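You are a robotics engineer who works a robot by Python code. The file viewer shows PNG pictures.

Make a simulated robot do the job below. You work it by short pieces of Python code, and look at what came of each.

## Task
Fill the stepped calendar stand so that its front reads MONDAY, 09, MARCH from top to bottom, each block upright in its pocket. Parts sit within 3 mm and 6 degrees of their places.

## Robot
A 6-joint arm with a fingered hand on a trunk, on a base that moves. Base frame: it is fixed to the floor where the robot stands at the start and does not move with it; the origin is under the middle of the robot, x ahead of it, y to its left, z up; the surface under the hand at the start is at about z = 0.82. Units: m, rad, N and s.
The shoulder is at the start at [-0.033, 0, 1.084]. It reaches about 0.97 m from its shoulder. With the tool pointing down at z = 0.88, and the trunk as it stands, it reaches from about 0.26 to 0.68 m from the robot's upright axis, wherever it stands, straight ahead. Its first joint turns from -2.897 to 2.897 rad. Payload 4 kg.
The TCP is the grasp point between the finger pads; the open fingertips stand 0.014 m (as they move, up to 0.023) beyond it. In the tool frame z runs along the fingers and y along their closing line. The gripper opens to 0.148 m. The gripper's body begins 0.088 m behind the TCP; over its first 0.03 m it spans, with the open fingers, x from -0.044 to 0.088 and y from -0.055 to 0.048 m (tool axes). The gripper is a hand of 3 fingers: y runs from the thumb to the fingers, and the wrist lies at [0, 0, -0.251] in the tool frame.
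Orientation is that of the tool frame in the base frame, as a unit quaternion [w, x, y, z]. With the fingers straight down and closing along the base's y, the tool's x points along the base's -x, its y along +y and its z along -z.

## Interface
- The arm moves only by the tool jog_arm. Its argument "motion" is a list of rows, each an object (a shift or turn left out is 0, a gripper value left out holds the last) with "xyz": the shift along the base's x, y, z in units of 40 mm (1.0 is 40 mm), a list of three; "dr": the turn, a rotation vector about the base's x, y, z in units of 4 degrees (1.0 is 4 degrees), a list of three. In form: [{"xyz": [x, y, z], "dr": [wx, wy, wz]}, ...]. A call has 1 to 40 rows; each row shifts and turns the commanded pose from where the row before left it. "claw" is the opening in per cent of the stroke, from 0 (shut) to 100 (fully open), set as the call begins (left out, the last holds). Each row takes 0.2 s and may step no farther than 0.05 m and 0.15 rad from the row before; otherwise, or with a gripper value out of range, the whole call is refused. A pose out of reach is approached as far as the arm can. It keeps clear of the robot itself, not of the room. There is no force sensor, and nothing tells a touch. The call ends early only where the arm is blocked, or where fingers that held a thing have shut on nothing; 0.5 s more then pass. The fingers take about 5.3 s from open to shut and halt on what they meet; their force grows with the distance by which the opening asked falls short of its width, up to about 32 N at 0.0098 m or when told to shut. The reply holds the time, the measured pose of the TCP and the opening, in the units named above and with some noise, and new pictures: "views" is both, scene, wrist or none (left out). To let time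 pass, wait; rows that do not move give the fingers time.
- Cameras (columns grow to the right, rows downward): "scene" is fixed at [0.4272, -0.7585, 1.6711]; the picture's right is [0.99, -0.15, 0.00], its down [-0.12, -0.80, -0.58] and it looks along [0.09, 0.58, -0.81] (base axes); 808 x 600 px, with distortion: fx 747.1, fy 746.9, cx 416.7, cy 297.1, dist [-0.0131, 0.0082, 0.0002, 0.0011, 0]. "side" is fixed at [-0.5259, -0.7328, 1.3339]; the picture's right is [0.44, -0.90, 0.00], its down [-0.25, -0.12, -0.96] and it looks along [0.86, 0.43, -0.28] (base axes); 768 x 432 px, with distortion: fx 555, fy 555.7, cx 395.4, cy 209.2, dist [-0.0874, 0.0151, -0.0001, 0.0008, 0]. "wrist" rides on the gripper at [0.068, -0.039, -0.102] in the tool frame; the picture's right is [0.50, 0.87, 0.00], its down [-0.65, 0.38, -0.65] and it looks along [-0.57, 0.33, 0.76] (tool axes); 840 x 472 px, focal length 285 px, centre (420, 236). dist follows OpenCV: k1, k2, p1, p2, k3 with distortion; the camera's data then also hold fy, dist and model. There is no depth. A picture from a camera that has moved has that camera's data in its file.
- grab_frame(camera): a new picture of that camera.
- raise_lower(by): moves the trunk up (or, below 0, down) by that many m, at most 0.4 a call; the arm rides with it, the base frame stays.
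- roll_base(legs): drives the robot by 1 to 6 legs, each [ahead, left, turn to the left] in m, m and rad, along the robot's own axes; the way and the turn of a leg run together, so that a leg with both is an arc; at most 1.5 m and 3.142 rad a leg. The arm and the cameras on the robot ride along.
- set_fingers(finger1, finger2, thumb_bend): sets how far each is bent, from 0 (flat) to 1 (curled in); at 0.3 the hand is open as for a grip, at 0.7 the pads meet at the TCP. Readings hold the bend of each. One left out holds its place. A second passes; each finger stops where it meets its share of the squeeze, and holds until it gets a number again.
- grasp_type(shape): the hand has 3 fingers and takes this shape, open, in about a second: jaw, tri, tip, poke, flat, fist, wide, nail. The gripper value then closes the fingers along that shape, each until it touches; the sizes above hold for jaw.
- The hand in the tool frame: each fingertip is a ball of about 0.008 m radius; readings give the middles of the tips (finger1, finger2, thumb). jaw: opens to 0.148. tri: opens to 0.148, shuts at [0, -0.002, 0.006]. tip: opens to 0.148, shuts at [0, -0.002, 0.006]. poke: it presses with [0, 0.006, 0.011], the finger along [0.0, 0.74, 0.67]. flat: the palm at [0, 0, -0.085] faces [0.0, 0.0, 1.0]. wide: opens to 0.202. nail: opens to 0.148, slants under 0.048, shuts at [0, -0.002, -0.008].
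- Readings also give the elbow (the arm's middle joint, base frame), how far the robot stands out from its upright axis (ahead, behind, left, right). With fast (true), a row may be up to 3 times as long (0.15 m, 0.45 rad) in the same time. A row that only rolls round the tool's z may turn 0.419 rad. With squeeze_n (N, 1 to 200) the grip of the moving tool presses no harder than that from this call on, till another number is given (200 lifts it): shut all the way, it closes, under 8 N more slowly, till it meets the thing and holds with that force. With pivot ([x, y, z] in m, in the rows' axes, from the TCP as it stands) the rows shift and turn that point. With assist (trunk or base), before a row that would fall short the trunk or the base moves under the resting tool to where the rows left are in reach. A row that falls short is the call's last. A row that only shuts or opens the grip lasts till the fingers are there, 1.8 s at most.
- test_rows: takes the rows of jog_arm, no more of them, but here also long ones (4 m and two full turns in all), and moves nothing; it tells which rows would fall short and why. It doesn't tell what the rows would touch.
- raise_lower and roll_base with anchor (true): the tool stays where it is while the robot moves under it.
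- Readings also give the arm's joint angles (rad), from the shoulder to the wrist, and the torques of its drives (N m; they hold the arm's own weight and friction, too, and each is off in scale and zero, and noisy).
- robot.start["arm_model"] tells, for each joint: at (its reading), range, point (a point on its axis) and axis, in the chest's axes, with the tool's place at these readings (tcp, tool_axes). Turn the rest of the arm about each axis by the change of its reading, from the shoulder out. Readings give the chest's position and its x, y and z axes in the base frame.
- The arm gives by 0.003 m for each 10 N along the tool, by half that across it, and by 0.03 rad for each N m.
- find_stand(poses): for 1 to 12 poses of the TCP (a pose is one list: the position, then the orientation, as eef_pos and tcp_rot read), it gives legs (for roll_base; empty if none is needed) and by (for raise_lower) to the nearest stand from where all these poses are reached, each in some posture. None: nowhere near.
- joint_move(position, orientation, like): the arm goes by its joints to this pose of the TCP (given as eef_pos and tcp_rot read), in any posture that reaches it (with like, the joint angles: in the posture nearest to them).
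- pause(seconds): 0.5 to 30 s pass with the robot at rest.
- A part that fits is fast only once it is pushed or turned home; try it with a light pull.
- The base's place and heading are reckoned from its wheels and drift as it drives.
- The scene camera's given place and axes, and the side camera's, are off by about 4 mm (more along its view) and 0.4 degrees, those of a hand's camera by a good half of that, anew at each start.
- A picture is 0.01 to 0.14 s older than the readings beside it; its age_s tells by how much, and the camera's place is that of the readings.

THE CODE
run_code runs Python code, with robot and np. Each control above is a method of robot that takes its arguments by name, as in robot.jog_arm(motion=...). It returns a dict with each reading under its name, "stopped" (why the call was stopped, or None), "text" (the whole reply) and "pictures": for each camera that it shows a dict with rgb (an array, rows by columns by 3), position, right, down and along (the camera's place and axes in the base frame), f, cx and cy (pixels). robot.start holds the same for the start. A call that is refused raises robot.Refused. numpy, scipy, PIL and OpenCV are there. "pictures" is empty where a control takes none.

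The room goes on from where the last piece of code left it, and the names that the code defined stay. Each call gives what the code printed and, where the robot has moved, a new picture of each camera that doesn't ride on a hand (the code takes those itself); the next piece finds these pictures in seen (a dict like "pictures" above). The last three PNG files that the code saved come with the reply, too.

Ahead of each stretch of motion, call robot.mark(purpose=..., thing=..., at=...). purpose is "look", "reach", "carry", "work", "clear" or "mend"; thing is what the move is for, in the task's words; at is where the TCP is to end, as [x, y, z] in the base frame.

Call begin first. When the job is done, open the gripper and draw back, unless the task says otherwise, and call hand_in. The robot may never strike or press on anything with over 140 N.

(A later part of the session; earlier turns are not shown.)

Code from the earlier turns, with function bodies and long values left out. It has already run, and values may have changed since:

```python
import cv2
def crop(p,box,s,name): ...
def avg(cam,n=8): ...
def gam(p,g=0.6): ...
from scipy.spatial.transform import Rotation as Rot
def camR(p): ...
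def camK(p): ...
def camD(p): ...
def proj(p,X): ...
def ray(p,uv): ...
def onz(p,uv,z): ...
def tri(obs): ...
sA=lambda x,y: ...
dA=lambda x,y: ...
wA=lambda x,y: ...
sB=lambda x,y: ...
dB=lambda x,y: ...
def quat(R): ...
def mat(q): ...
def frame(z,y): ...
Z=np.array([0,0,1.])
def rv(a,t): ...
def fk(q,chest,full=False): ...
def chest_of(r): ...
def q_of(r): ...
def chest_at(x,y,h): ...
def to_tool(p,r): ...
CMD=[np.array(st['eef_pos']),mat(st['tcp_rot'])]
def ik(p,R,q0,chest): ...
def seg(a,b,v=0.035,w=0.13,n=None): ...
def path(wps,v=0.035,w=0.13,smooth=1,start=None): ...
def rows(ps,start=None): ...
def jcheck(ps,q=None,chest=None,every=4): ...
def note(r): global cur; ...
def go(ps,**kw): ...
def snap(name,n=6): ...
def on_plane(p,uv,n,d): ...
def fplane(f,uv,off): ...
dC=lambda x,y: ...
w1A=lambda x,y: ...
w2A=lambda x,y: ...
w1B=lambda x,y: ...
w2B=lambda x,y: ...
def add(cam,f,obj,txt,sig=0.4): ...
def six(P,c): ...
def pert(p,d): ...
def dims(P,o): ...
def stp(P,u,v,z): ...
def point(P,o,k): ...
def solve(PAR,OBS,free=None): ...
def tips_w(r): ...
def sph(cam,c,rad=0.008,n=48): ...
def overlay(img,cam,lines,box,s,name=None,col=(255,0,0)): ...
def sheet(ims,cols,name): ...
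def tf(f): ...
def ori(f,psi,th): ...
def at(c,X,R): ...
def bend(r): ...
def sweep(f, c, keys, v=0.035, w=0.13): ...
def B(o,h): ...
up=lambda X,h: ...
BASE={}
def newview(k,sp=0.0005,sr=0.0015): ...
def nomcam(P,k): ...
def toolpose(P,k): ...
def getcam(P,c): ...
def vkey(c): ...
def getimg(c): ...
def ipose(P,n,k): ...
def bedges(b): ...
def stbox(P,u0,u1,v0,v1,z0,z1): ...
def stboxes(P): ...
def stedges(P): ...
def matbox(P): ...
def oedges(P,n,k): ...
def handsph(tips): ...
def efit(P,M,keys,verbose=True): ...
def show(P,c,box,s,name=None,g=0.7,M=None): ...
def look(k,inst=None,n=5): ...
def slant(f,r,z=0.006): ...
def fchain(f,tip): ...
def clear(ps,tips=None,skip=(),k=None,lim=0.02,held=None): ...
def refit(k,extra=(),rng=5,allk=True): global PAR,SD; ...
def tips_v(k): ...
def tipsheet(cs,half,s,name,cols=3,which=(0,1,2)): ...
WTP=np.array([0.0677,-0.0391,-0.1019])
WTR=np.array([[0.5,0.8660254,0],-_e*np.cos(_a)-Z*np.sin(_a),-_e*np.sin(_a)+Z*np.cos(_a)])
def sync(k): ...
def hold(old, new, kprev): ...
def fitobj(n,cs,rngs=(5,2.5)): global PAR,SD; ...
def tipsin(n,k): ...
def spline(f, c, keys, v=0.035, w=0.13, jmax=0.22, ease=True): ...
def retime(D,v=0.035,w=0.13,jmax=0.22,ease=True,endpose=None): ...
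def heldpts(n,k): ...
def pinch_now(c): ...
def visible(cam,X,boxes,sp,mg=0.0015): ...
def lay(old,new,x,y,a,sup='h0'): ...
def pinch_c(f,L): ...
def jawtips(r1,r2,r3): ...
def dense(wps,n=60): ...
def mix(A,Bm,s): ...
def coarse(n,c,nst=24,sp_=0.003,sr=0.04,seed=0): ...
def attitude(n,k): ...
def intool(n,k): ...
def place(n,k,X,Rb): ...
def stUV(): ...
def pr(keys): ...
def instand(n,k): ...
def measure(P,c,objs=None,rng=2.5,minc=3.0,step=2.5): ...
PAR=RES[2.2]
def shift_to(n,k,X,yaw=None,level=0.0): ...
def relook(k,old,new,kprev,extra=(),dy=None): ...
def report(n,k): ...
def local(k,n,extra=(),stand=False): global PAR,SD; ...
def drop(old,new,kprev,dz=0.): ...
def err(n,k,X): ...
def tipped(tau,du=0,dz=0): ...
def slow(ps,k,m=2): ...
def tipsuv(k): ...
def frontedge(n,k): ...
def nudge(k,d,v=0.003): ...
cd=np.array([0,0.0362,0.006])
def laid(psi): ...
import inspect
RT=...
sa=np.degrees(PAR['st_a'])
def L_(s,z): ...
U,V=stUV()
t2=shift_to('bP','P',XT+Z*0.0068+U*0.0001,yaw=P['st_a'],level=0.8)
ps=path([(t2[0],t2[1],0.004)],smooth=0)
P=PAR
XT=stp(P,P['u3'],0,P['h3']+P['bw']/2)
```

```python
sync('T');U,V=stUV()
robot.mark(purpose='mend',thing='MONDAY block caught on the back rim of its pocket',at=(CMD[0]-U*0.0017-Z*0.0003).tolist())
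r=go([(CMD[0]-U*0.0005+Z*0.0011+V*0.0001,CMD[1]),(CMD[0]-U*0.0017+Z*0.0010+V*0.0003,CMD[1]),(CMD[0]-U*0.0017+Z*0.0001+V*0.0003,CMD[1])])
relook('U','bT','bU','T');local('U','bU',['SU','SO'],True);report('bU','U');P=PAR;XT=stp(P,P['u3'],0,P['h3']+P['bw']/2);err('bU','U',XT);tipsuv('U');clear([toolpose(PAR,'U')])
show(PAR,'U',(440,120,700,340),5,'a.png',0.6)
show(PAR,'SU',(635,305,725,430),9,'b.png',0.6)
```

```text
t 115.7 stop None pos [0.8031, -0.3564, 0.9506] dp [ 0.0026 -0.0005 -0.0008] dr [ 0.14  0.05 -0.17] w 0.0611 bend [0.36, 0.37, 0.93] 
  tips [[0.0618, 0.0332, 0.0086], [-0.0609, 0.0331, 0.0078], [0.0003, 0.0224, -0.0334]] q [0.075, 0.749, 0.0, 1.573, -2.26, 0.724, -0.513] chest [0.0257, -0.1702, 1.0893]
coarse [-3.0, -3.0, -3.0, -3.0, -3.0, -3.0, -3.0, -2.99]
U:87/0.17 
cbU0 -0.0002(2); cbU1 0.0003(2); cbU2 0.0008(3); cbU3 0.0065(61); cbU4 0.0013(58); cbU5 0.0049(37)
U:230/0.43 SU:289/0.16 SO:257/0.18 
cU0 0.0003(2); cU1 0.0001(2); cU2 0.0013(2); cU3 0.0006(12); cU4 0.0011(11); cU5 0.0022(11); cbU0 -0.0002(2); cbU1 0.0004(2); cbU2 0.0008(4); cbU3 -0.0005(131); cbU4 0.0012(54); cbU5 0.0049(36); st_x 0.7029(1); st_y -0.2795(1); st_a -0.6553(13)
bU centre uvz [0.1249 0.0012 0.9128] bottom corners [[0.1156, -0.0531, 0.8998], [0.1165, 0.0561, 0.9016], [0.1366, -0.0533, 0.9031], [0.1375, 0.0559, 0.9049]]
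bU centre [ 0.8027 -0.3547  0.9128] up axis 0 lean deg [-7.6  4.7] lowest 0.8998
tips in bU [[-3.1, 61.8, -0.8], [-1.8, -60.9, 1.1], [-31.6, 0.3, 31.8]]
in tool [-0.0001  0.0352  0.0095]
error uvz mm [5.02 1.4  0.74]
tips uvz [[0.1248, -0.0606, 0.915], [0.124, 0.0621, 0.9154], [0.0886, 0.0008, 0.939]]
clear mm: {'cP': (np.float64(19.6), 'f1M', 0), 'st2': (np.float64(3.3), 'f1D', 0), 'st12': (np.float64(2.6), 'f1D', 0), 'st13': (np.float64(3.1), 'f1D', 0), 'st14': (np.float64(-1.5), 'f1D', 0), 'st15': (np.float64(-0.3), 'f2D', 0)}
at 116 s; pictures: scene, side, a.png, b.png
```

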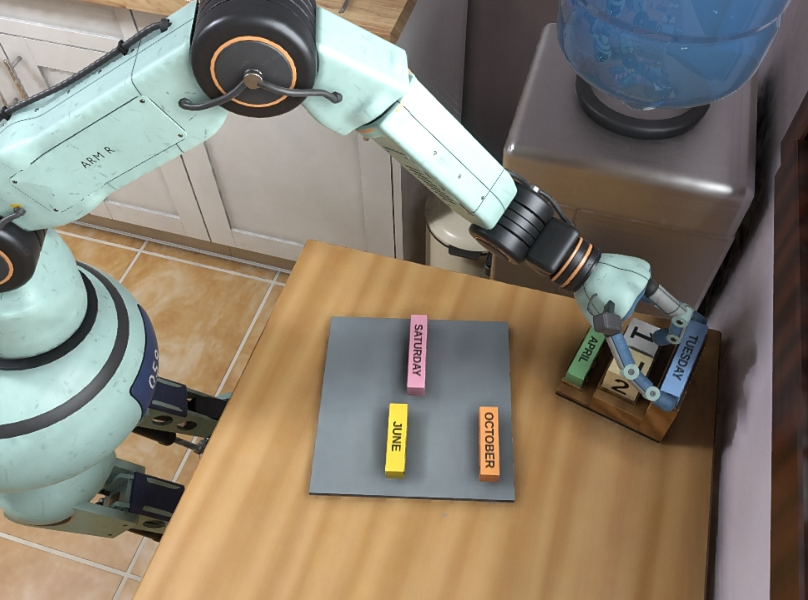

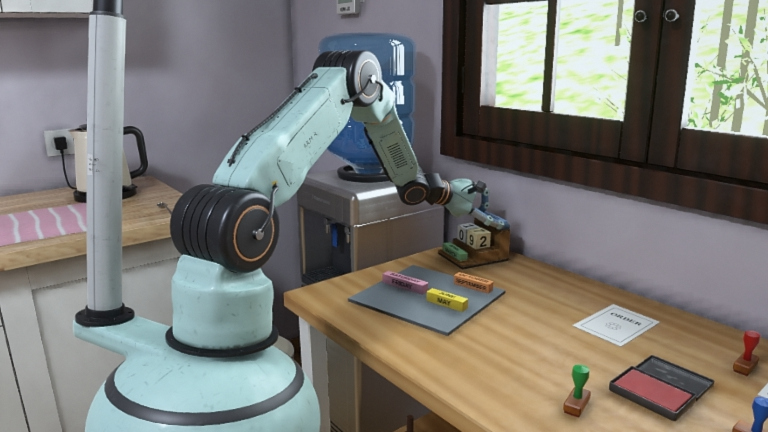

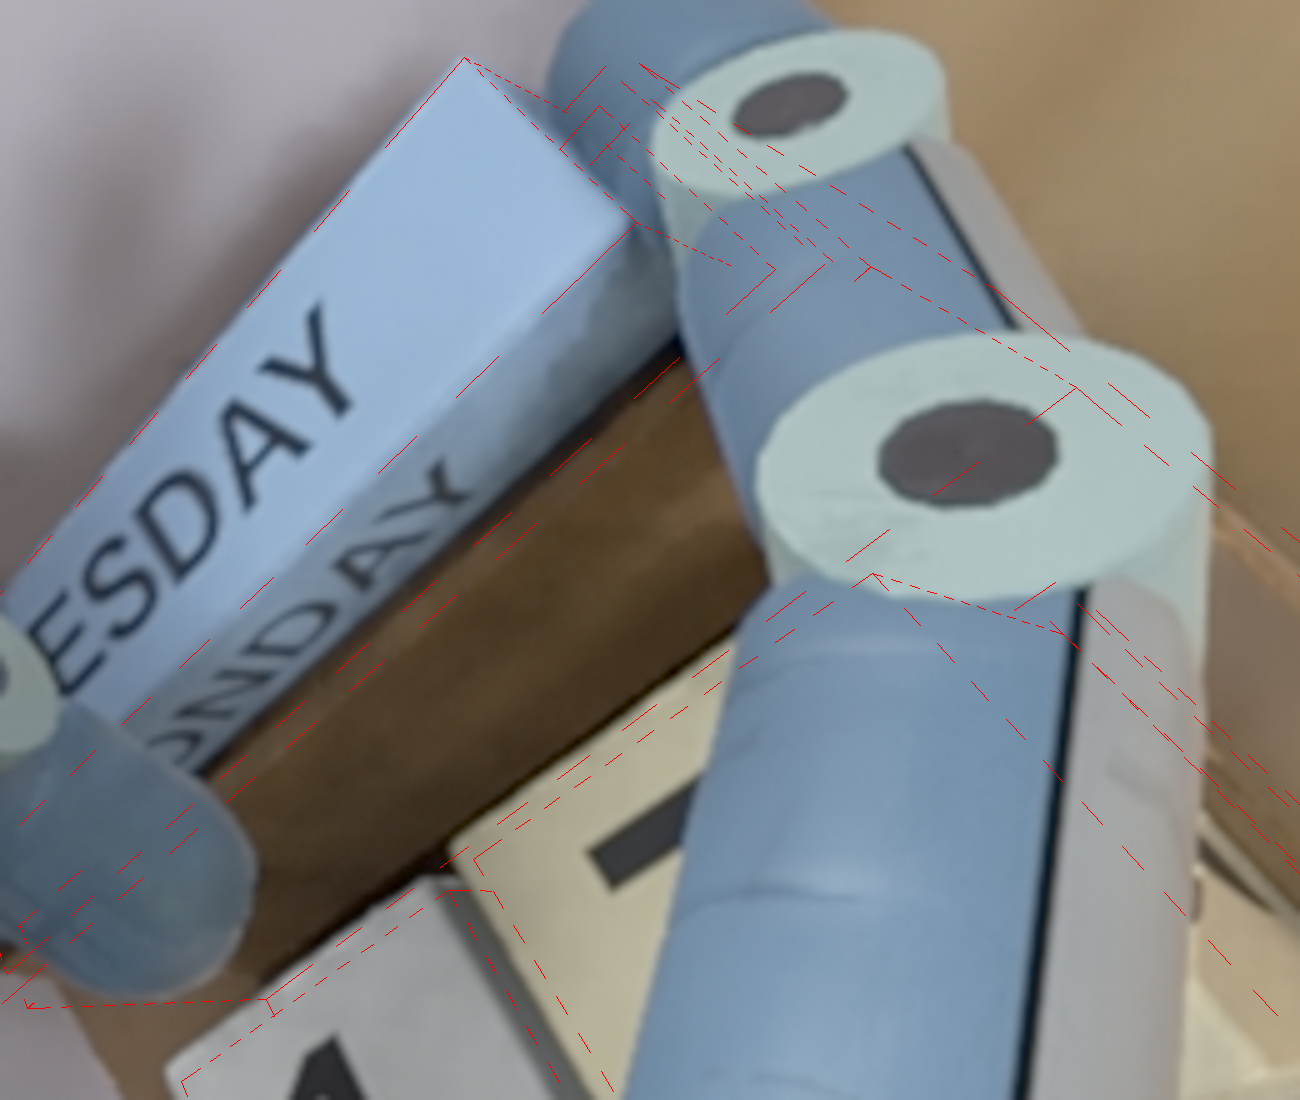

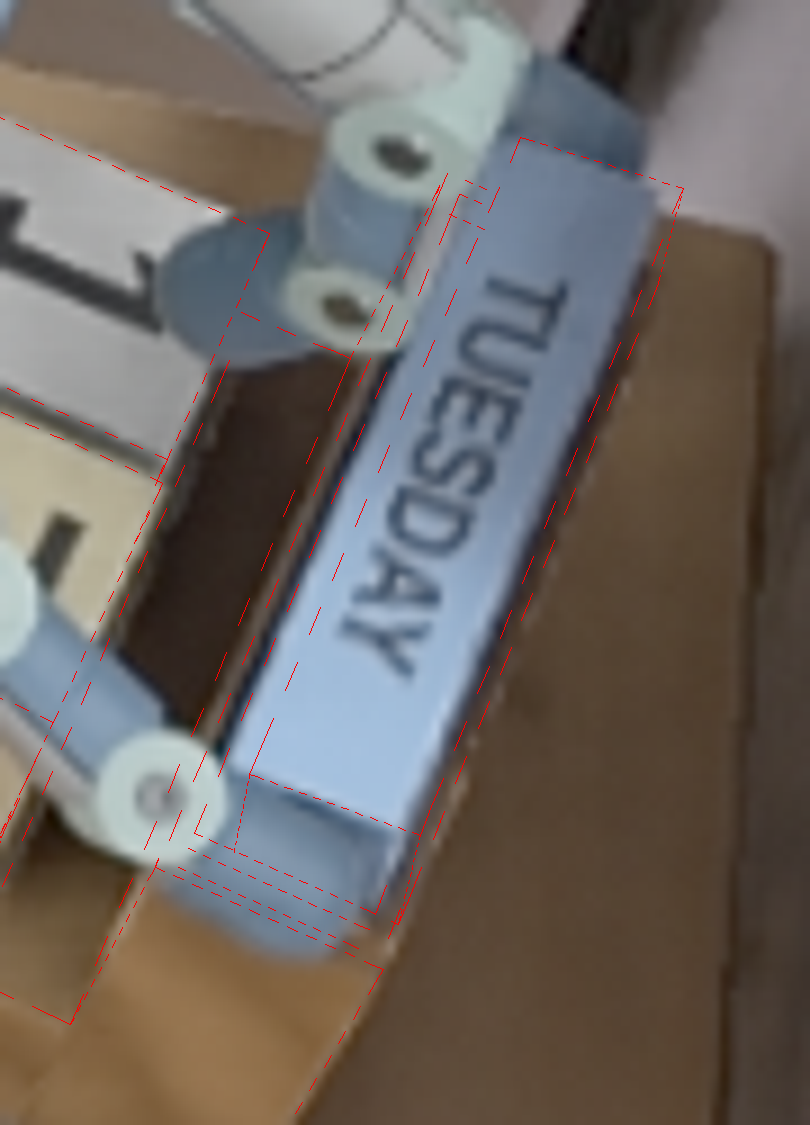

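```python
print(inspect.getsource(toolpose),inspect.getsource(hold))
PAR['st_x'],PAR['st_y'],PAR['st_a']=0.7037,-0.2799,-0.668
def setpose(k,pose):
    for i in range(6):PAR[f'c{k}{i}']=0.
    from scipy.optimize import least_squares
    def f(x):
        P=dict(PAR);P.update({f'c{k}{i}':x[i] for i in range(6)});p,R=toolpose(P,k);return np.r_[p-pose[0],Rot.from_matrix(R@pose[1].T).as_rotvec()]
    x=least_squares(f,np.zeros(6)).x;PAR.update({f'c{k}{i}':x[i] for i in range(6)});print(x)
setpose('U',CMD)
BASE['bU']=intool('bT','T');BASE['bU']=(BASE['bU'][0]+[0,0.0008,0],BASE['bU'][1])
for i in range(6):PAR[f'cbU{i}']=0.
local('U','bU',['SU'],False);report('bU','U');P=PAR;XT=stp(P,P['u3'],0,P['h3']+P['bw']/2);err('bU','U',XT);tipsuv('U');clear([toolpose(PAR,'U')])
show(PAR,'U',(440,120,700,340),5,'a.png',0.6)
show(PAR,'SU',(635,305,725,430),9,'b.png',0.6)
```

```text
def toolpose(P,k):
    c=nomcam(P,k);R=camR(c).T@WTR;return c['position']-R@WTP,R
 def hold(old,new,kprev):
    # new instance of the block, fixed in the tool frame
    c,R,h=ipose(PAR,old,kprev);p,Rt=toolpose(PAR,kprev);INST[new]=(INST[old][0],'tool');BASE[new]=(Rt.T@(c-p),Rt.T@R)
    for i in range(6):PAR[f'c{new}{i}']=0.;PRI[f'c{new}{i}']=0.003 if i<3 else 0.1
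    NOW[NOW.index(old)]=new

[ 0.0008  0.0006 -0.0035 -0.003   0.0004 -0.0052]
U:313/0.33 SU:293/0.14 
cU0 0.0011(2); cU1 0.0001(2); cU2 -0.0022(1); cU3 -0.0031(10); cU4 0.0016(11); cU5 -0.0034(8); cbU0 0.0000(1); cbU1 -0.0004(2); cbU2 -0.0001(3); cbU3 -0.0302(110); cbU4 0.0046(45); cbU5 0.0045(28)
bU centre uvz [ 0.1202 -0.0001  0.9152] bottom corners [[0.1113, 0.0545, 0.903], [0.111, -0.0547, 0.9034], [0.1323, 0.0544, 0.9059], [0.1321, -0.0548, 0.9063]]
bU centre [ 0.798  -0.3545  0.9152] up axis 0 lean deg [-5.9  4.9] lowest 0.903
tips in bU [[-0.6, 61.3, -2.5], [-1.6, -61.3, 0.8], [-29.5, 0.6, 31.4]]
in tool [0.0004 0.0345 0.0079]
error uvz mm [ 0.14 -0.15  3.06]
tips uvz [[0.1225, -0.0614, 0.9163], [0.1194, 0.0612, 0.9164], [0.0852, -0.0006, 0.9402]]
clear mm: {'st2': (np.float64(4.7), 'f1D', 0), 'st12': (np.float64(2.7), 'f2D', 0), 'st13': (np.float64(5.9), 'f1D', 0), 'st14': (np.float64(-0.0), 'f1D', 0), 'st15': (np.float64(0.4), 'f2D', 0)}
at 116 s; pictures: a.png, b.png
```

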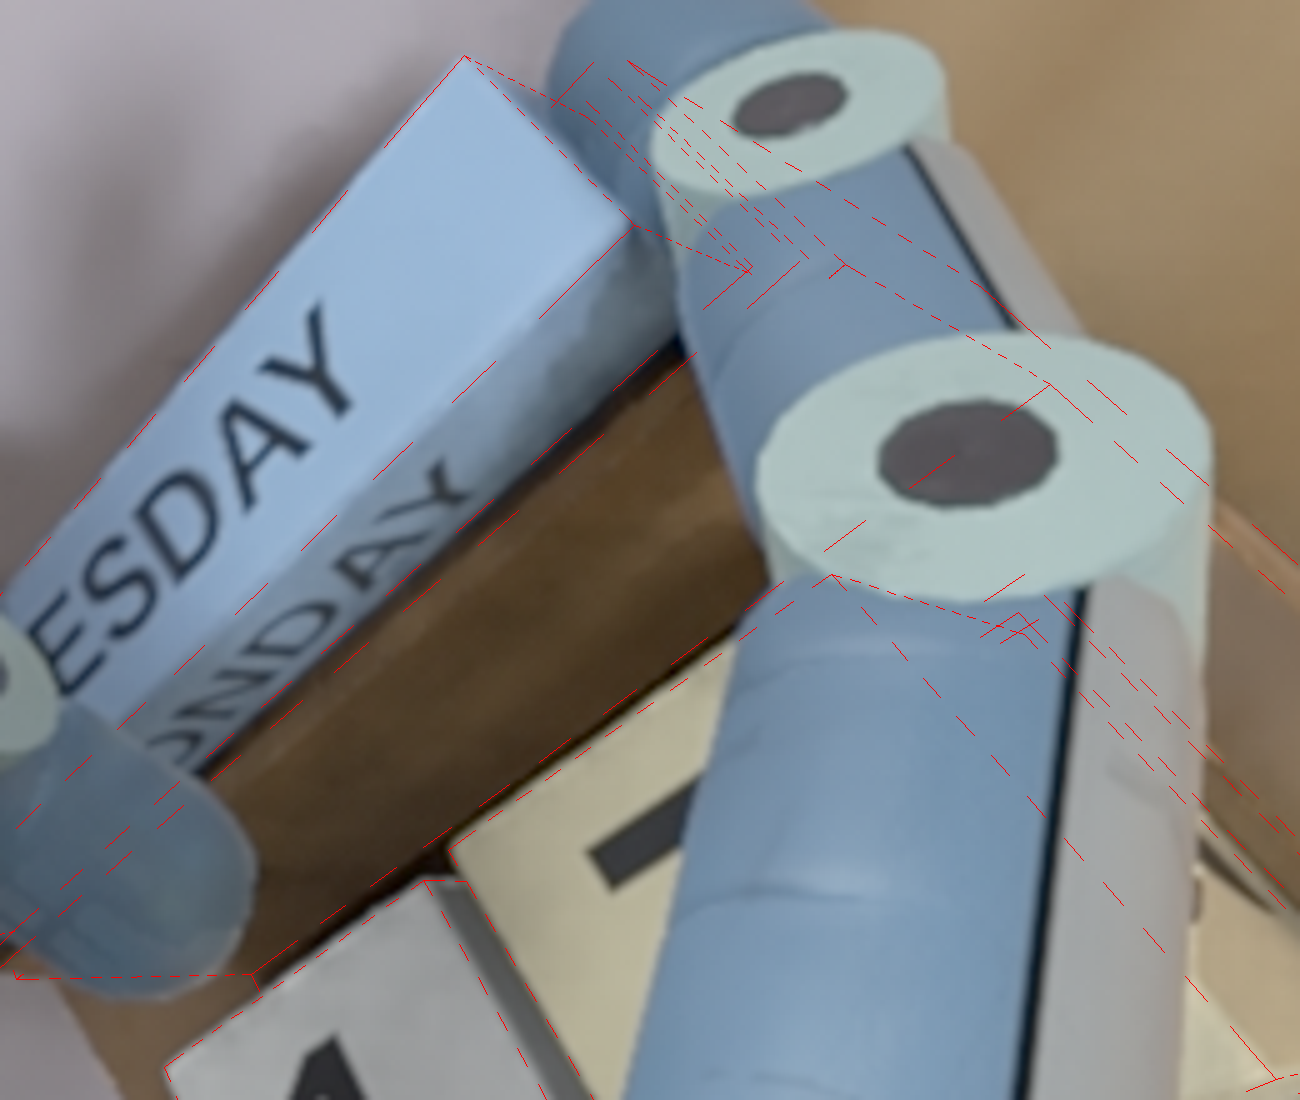

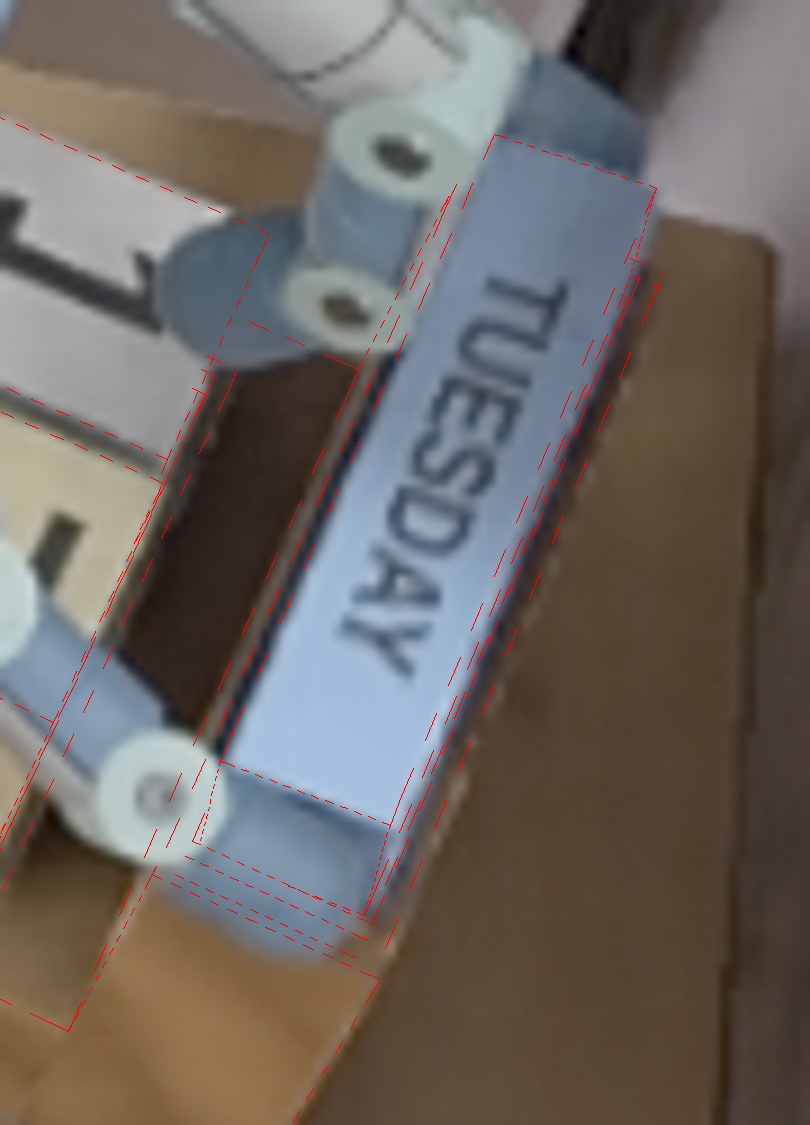

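```python
sync('U');U,V=stUV()
end=CMD[0]-U*0.13+Z*0.10
robot.mark(purpose='clear',thing='MONDAY block (blue bar)',at=end.tolist())
r=robot.set_fingers(finger1=0.31,finger2=0.31);note(r)
drop('bU','bV','U');BASE['bV']=(XT+Z*0.0005,RT)
look('V');setpose('V',CMD);local('V','bV',['SV'],False);report('bV','V');err('bV','V',XT);tipsuv('V');clear([toolpose(PAR,'V')])
show(PAR,'V',(440,120,700,340),5,'a.png',0.6)
show(PAR,'SV',(635,305,725,430),9,'b.png',0.6)
```

```text
t 117.0 stop None pos [0.803, -0.3562, 0.951] dp [0.0016 0.0002 0.0006] dr [ 0.06 -0.03 -0.11] w 0.068 bend [0.3, 0.32, 0.94] 
  tips [[0.0713, 0.0394, 0.0071], [-0.0667, 0.0367, 0.0081], [0.0005, 0.0214, -0.0324]] q [0.075, 0.747, 0.0, 1.573, -2.262, 0.723, -0.513] chest [0.0256, -0.1701, 1.0893]
[ 0.0014  0.     -0.0019 -0.0024  0.0016 -0.0032]
V:338/0.29 SV:289/0.14 
cV0 0.0011(1); cV1 -0.0000(1); cV2 -0.0016(1); cV3 -0.0051(9); cV4 0.0026(9); cV5 -0.0031(8); cbV0 0.0003(3); cbV1 0.0004(1); cbV2 -0.0003(3); cbV3 -0.0127(51); cbV4 -0.0174(82); cbV5 0.0052(36)
bV centre uvz [0.1216 0.0005 0.9124] bottom corners [[0.1115, -0.0542, 0.9016], [0.1108, 0.055, 0.9016], [0.1328, -0.054, 0.902], [0.132, 0.0551, 0.9021]]
bV centre [ 0.7994 -0.3548  0.9124] up axis 0 lean deg [-1.   0.7] lowest 0.9016
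tips in bV [[1.4, 71.0, 2.8], [-0.5, -67.0, 2.9], [-29.1, 0.6, 34.5]]
in tool [0.0004 0.0366 0.0101]
error uvz mm [0.25 0.49 0.23]
tips uvz [[0.1193, -0.0705, 0.9109], [0.1182, 0.0675, 0.9129], [0.0865, -0.0004, 0.9408]]
clear mm: {'bV': (np.float64(1.9), 'f2D', 0), 'st2': (np.float64(4.0), 'f2D', 0), 'st12': (np.float64(2.6), 'f2D', 0), 'st13': (np.float64(10.2), 'f2D', 0), 'st14': (np.float64(3.4), 'f1D', 0), 'st15': (np.float64(1.7), 'f2D', 0)}
at 117 s; pictures: scene, side, a.png, b.png
```

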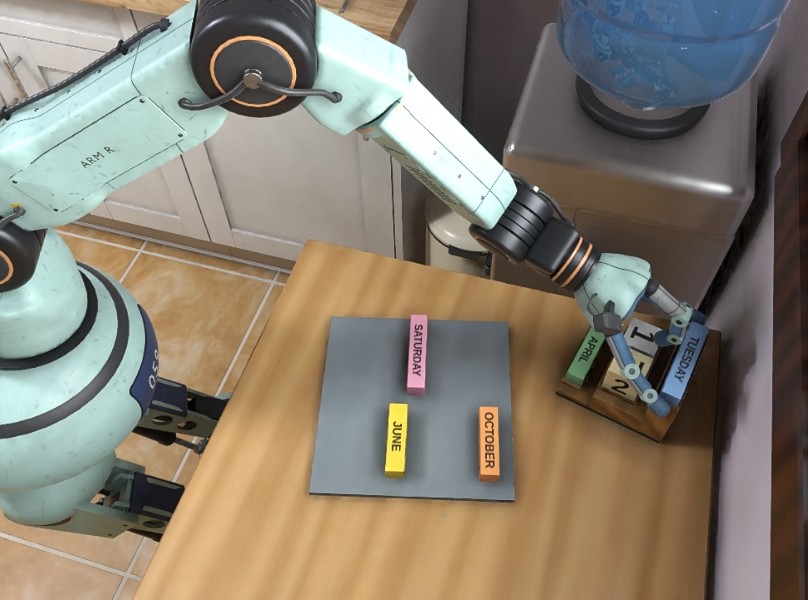

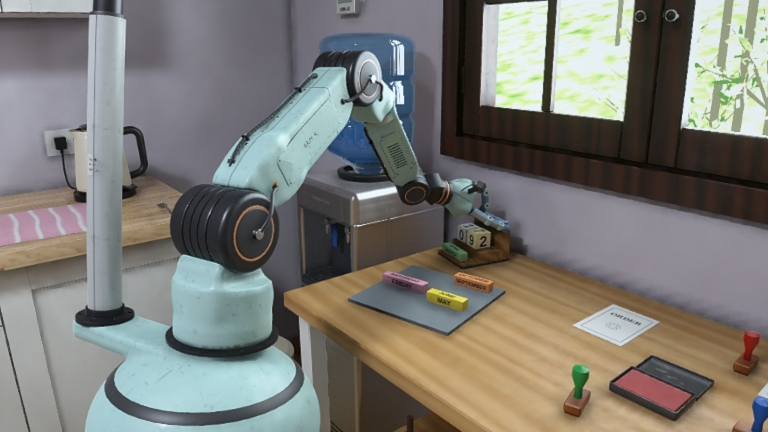

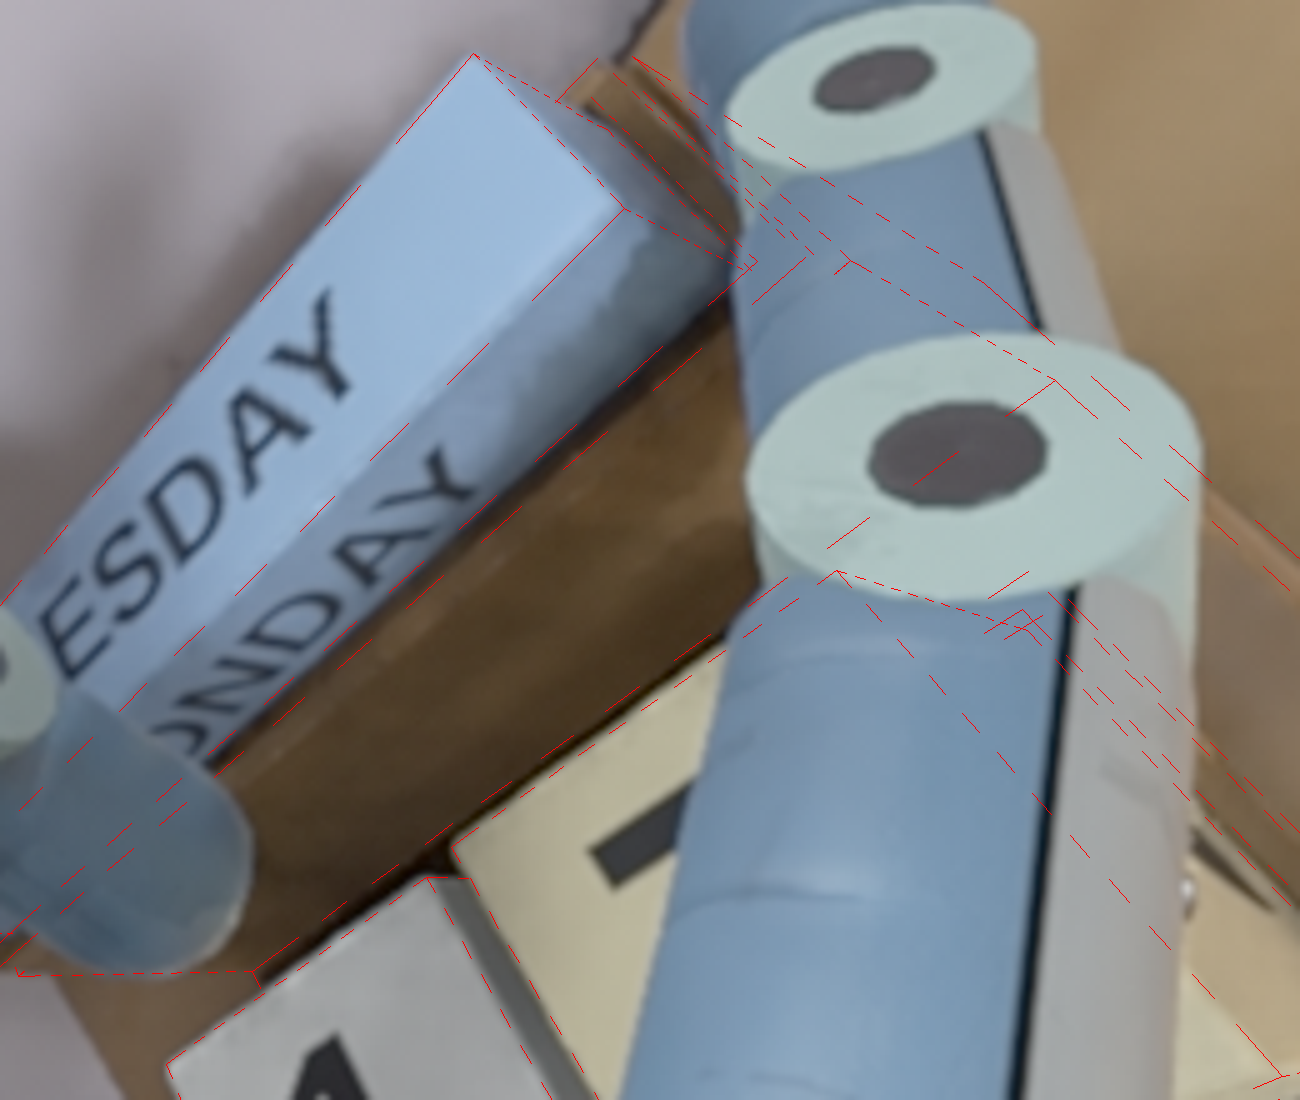

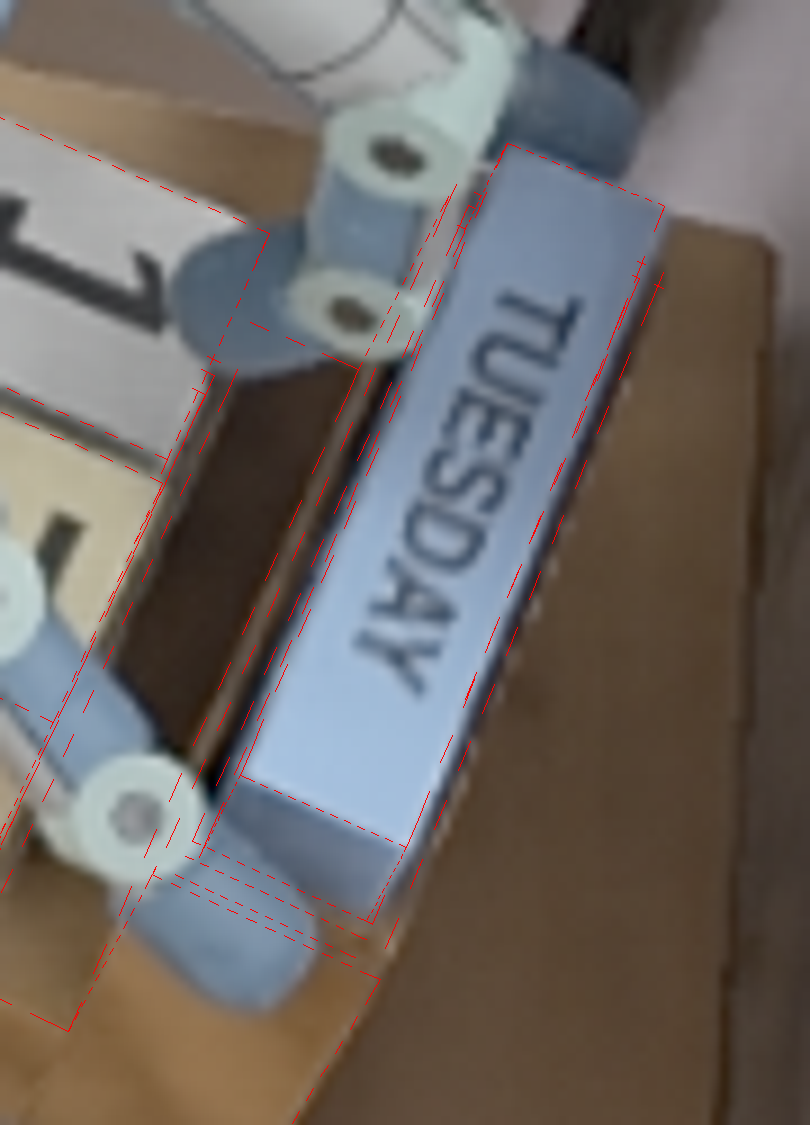

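```python
sync('V');U,V=stUV();P=PAR
pts=[]
for n in ['bV','wC','cP','gP']:
    c,R,h=ipose(P,n,'V');hu=np.abs(U@R)@h;hv_=np.abs(V@R)@h;hz=np.abs(R[2])@h
    pts+=[c-U*(hu+0.001)+V*hv_*a+Z*hz*b for a in np.linspace(-0.7,0.7,7) for b in(-0.4,0.6)]
pts=np.array(pts);S0=handsph([[0.071,0.041,0.006],[-0.071,0.041,0.006],[0,-0.082,0.006]])
res=[]
for u in(-0.02,-0.05,-0.08):
  for z in(0.95,0.98,1.01):
    for th in(45,55,65,73):
        p,R=at(cd,stp(P,u,0,z),ori('th',sa,th));cp=p+R@WTP;S=p+S0[:,:3]@R.T
        d=pts-cp;L=np.linalg.norm(d,axis=1);d/=L[:,None];t=(S-cp)@d.T;dist=np.linalg.norm((S-cp)[:,None]-t[...,None]*d[None],axis=2)
        occ=((dist<S0[:,3:4]+0.003)&(t>0.02)).any(0);q=d@R@WTR.T;uv=q[:,:2]/q[:,2:]*285
        ok=~occ&(np.abs(uv)<[410,228]).all(1);res.append((ok.mean().round(2),u,z,th))
print(sorted(res,reverse=True)[:14])
```

```text
[(np.float64(1.0), -0.02, 1.01, 45), (np.float64(1.0), -0.02, 0.98, 45), (np.float64(1.0), -0.02, 0.95, 55), (np.float64(1.0), -0.02, 0.95, 45), (np.float64(1.0), -0.05, 1.01, 55), (np.float64(1.0), -0.05, 1.01, 45), (np.float64(1.0), -0.05, 0.98, 65), (np.float64(1.0), -0.05, 0.98, 55), (np.float64(1.0), -0.05, 0.98, 45), (np.float64(1.0), -0.05, 0.95, 65), (np.float64(1.0), -0.05, 0.95, 55), (np.float64(1.0), -0.05, 0.95, 45), (np.float64(1.0), -0.08, 1.01, 65), (np.float64(1.0), -0.08, 1.01, 55)]
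at 117 s; pictures: none, as the robot has not moved
```

```python
e=at(cd,stp(PAR,-0.05,0,0.98),ori('th',sa,60))
w1=(CMD[0]+Z*0.012-U*0.003+V*0.001,CMD[1]);w2=(CMD[0]+Z*0.042-U*0.035+V*0.001,CMD[1])
ps=retime(dense([w1,w2,e]),0.022,0.08)
Q=jcheck(ps);clear(ps,lim=0.04);clear(ps[4:],lim=0.06)
print([((p-CMD[0])@np.c_[U,V,Z]).round(3).tolist() for p,R in ps])
robot.mark(purpose='clear',thing='calendar stand',at=e[0].tolist())
r=go(ps[:4])
if not r['stopped']: r=go(ps[4:],claw=100)
look('W')
show(PAR,'W',(0,0,840,472),1.5,'a.png',0.8)
from PIL import Image
im=Image.fromarray(np.clip(getimg('W')['rgbf'],0,255).astype(np.uint8));im.resize((1680,944),Image.LANCZOS).rotate(-35,Image.BICUBIC,expand=True).save('b.png')
```

```text
n 11 err 0.0000 margins [2.75 1.33 0.57 0.6  1.26 2.28] maxstep [0.02 0.05 0.06 0.06 0.02 0.04] end [-0.11  0.34  2.   -1.89  0.7  -0.72]
clear mm: {'bV': (np.float64(2.8), 'f2D', 0), 'wC': (np.float64(27.5), 'f2D', 0), 'cP': (np.float64(27.0), 'f1D', 0), 'st2': (np.float64(10.2), 'f1D', 0), 'st12': (np.float64(8.4), 'f1D', 0), 'st13': (np.float64(14.0), 'f1D', 0), 'st14': (np.float64(7.2), 'f1D', 0), 'st15': (np.float64(7.4), 'f2D', 0)}
clear mm: {'bV': (np.float64(57.9), 'f1D', 0), 'wC': (np.float64(59.2), 'f2D', 0), 'cP': (np.float64(57.7), 'f1D', 0)}
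[[-0.002, 0.001, 0.008], [-0.009, 0.001, 0.022], [-0.023, 0.001, 0.035], [-0.041, 0.001, 0.044], [-0.059, 0.001, 0.05], [-0.079, 0.0, 0.055], [-0.098, 0.0, 0.059], [-0.118, -0.0, 0.061], [-0.137, -0.001, 0.063], [-0.153, -0.001, 0.064], [-0.161, -0.001, 0.064]]
t 118.3 stop None pos [0.771, -0.3299, 0.9954] dp [0.0006 0.0002 0.0008] dr [-0.02 -0.26 -0.16] w 0.0659 bend [0.31, 0.31, 0.95] 
  tips [[0.0691, 0.0396, 0.0061], [-0.0693, 0.0398, 0.0066], [0.0005, 0.0214, -0.0324]] q [0.033, 0.602, 0.0, 1.721, -2.213, 0.749, -0.539] chest [0.0256, -0.1701, 1.0893]
t 120.1 stop None pos [0.6753, -0.2567, 1.015] dp [0.0007 0.0002 0.0006] dr [-0.15 -0.33 -0.05] w 0.1474 bend [0.3, 0.3, 0.3] 
  tips [[0.0711, 0.0411, 0.0055], [-0.0719, 0.0411, 0.0045], [-0.0005, -0.0836, 0.0054]] q [-0.108, 0.344, 0.0, 1.995, -1.897, 0.707, -0.719] chest [0.0255, -0.1701, 1.0893]
at 120 s; pictures: scene, side, a.png, b.png
```

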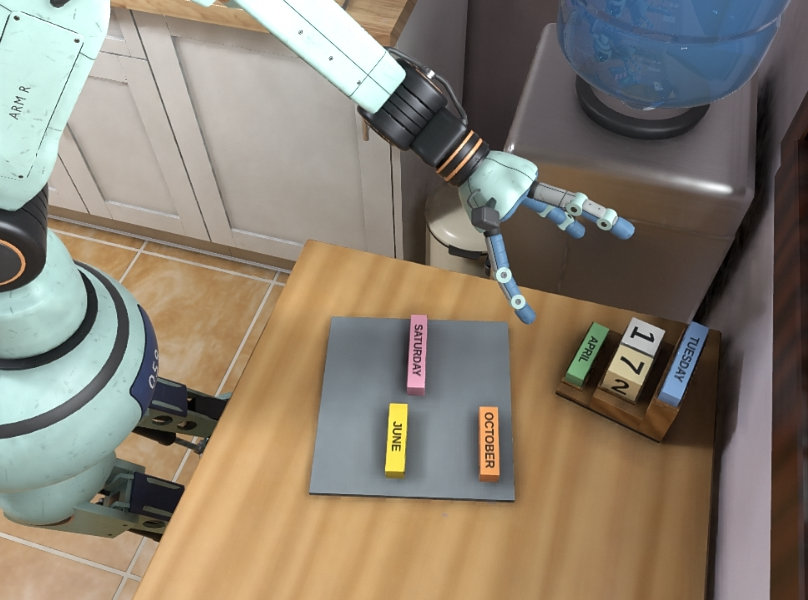

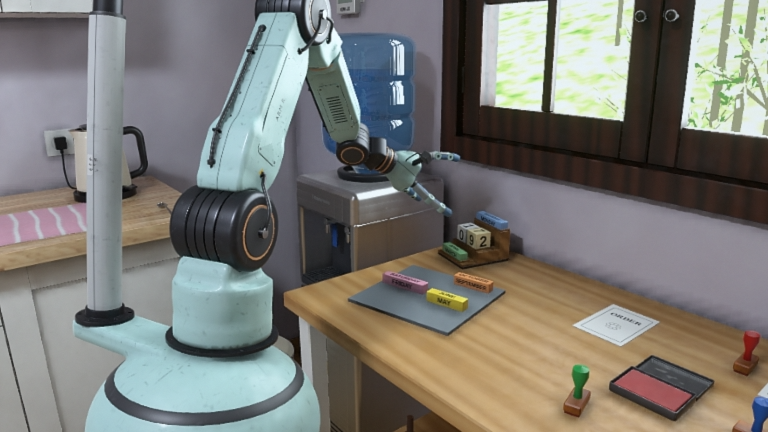

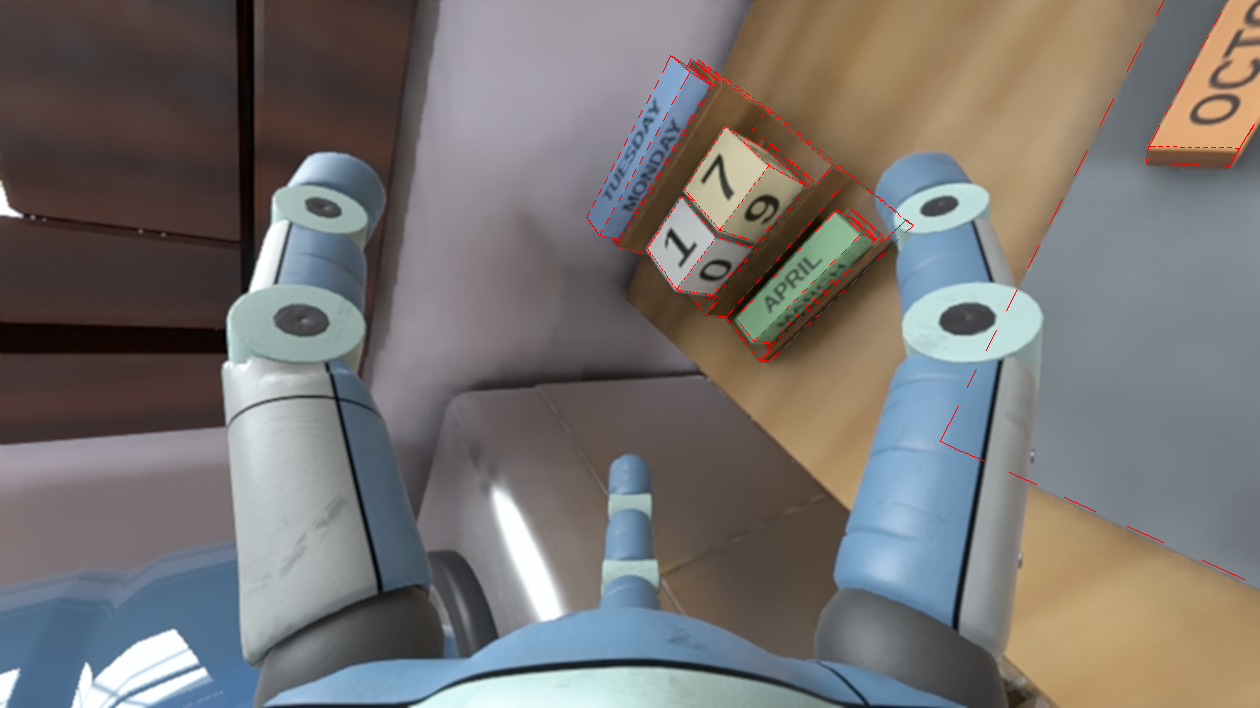

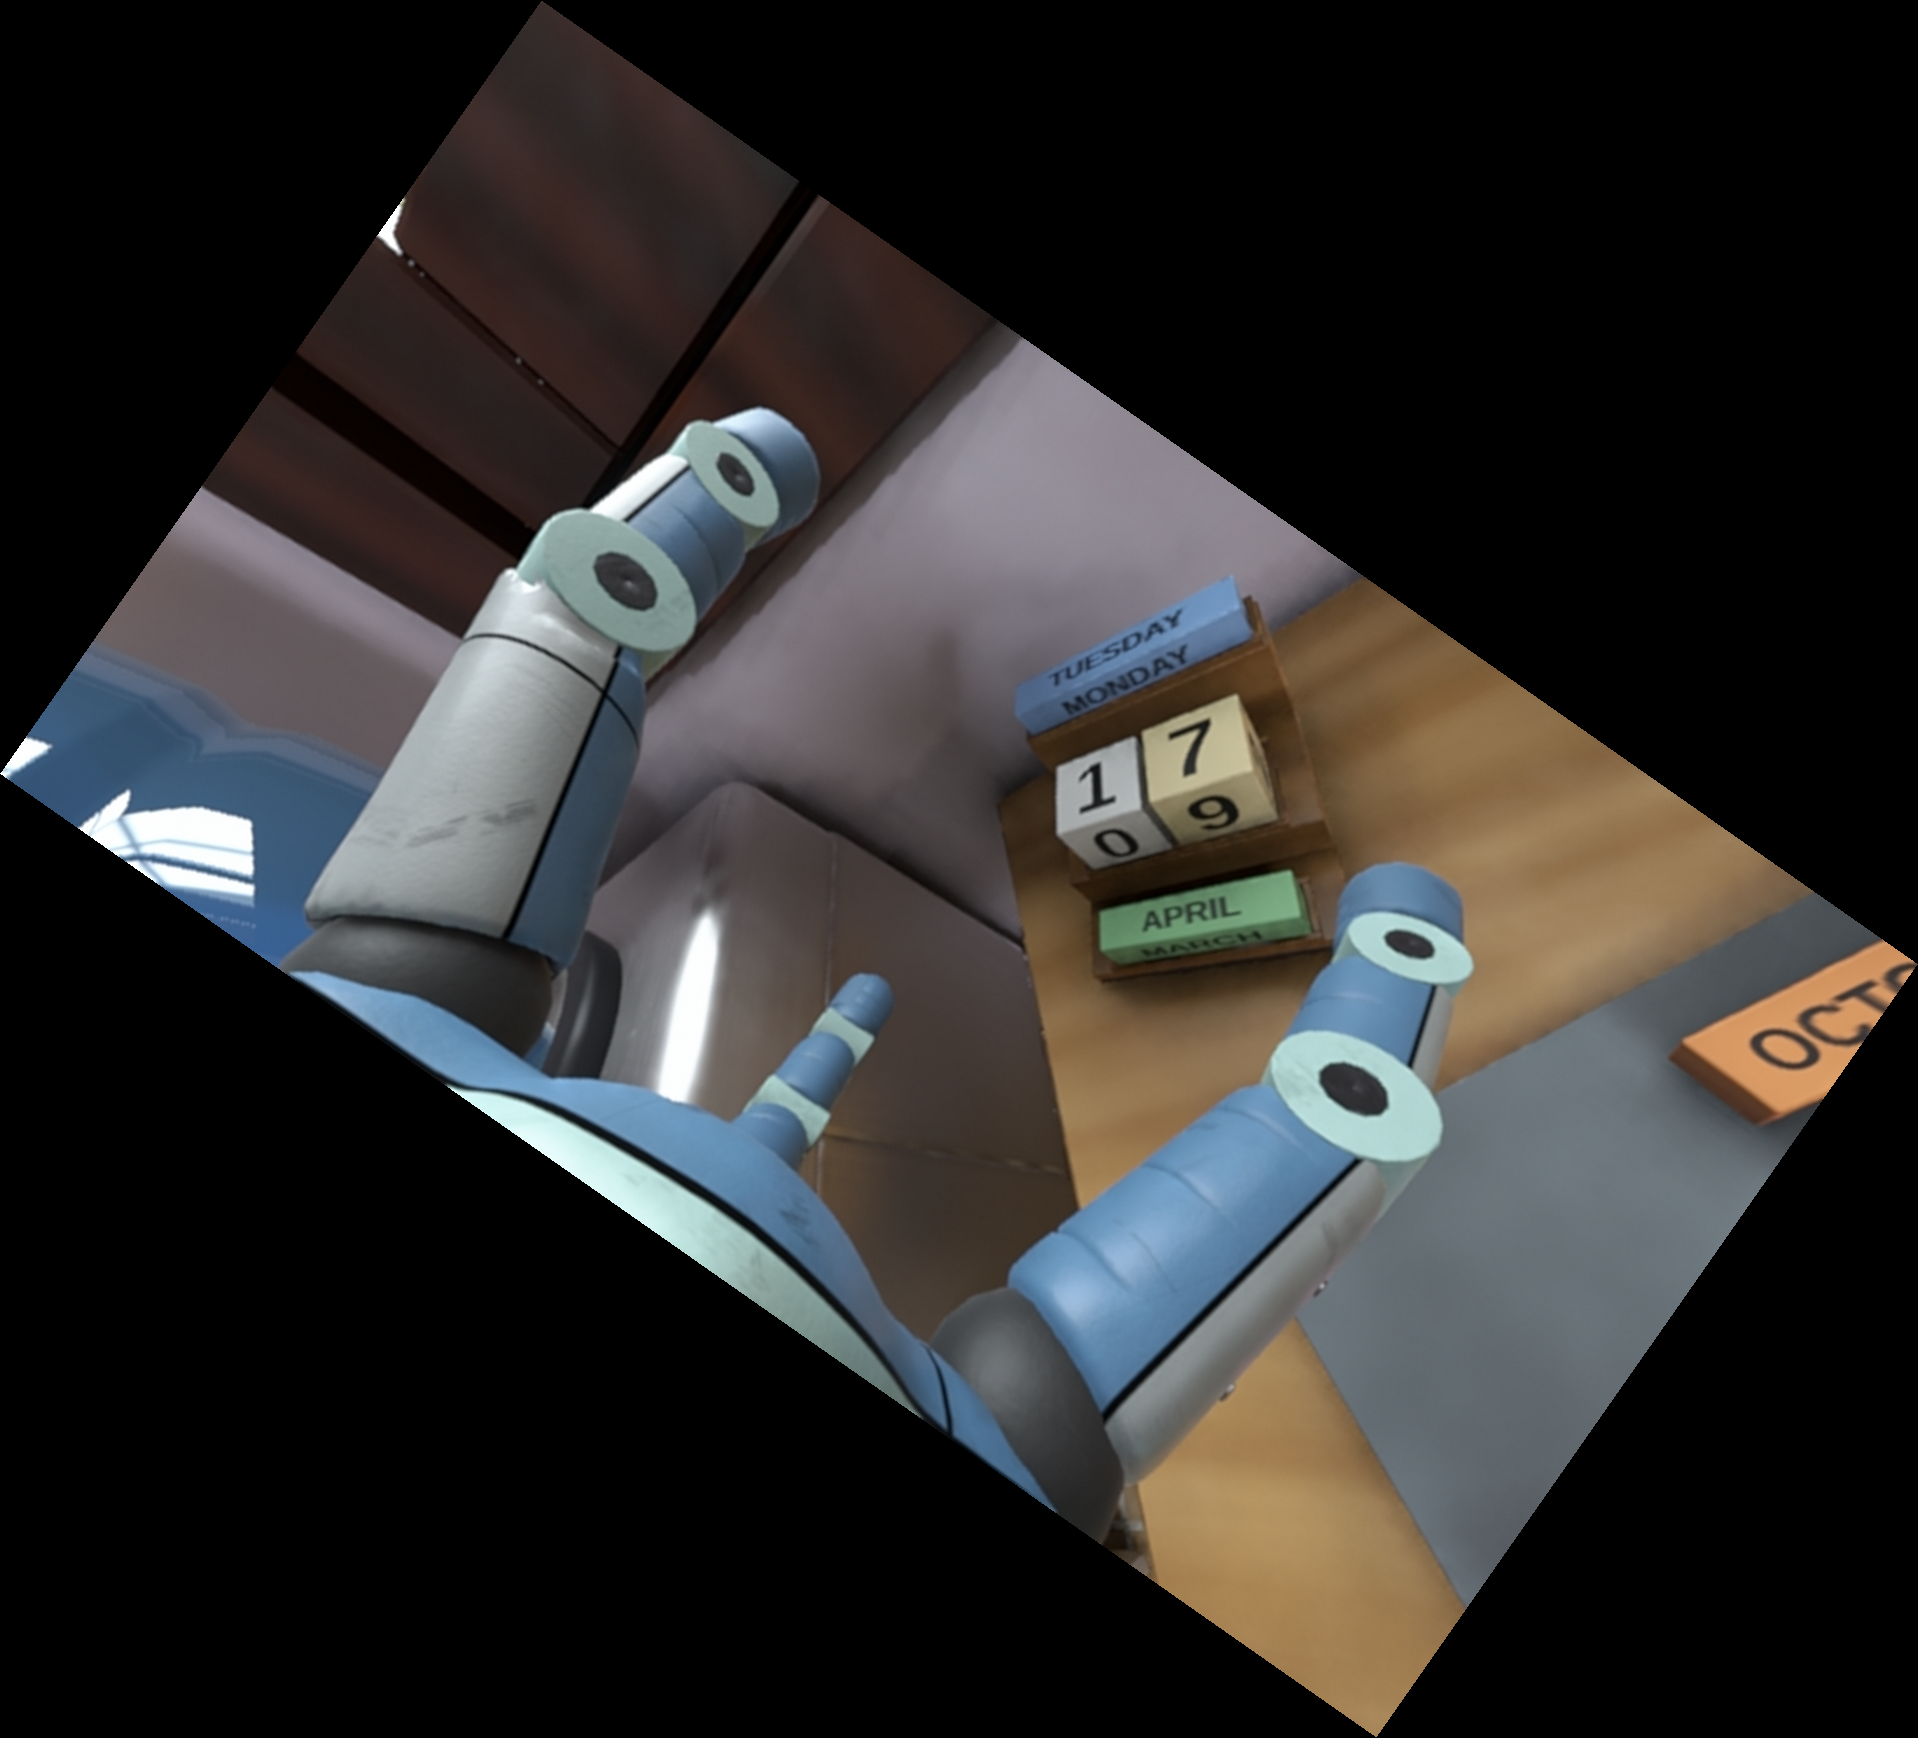

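```python
import io,contextlib
for n in ['bV','wC','cP','gP']:
    with contextlib.redirect_stdout(io.StringIO()): local('W',n,['SW','DW'],True)
P=PAR;U,V=stUV();print({k:round(P[k],4) for k in P if k in('st_x','st_y','st_a','u1','u2','u3','h1','h2','h3','l1','l2','l3','a1','a2','a3','t')})
for n in ['bV','wC','cP','gP']:
    instand(n,'W');attitude(n,'W');c,R,h=ipose(P,n,'W');j=np.abs(U@R).argmax();e_=R[:,j]*np.sign(U@R[:,j]);print('  yaw deg',np.degrees(np.arctan2(e_@V,e_@U)).round(1))
# front view, rectified
cam=getcam(P,'W');img=getimg('W')['rgbf'].astype(np.float32);rowsI=[]
for n,hh in(('bV',0.014),('wC',0.024),('gP',0.014)):
    c,R,h=ipose(P,n,'W');u=(c-[P['st_x'],P['st_y'],0])@U-np.abs(U@R)@h
    vv,zz=np.meshgrid(np.arange(0.065,-0.065,-0.0002),np.arange(c[2]+hh,c[2]-hh,-0.0002))
    X=np.array([P['st_x'],P['st_y'],0])+u*U+vv.reshape(-1,1)*V+zz.reshape(-1,1)*Z
    uv=(proj(cam,X)-0.5).reshape(*vv.shape,2).astype(np.float32);rowsI.append(cv2.remap(img,uv,None,cv2.INTER_CUBIC))
Image.fromarray((255*(np.clip(np.vstack(rowsI),0,255)/255)**0.75).astype(np.uint8)).save('a.png')
st0=robot.start['pictures'];print(list(st0))
Image.fromarray(np.hstack([st0['scene']['rgb'],seen['scene']['rgb']]).astype(np.uint8)).save('b.png')
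show(PAR,'W',(370,20,630,260),4.5,'c.png',0.7)
```

```text
Traceback (most recent call last):
  File "code35", line 5, in measure
    k=vkey(c);cam=getcam(P,c);img=getimg(c);gm=GAM[0]
                  ~~~~~~^^^^^
  File "code16", line 23, in getcam
    if c[0]=='S':return pert(S0,six(P,'S'))
                        ~~~~^^^^^^^^^^^^^^^
  File "code12", line 57, in pert
    R=camR(p);q=dict(p);q['position']=p['position']+R.T@d[:3];R2=Rot.from_rotvec(d[3:]).as_matrix().T@R
  File "code3", line 6, in camR
    M=np.array([p['right'],p['down'],p['along']],float)
                ~^^^^^^^^^
IndexError: only integers, slices (`:`), ellipsis (`...`), numpy.newaxis (`None`) and integer or boolean arrays are valid indices
at 120 s; pictures: none, as the robot has not moved
```

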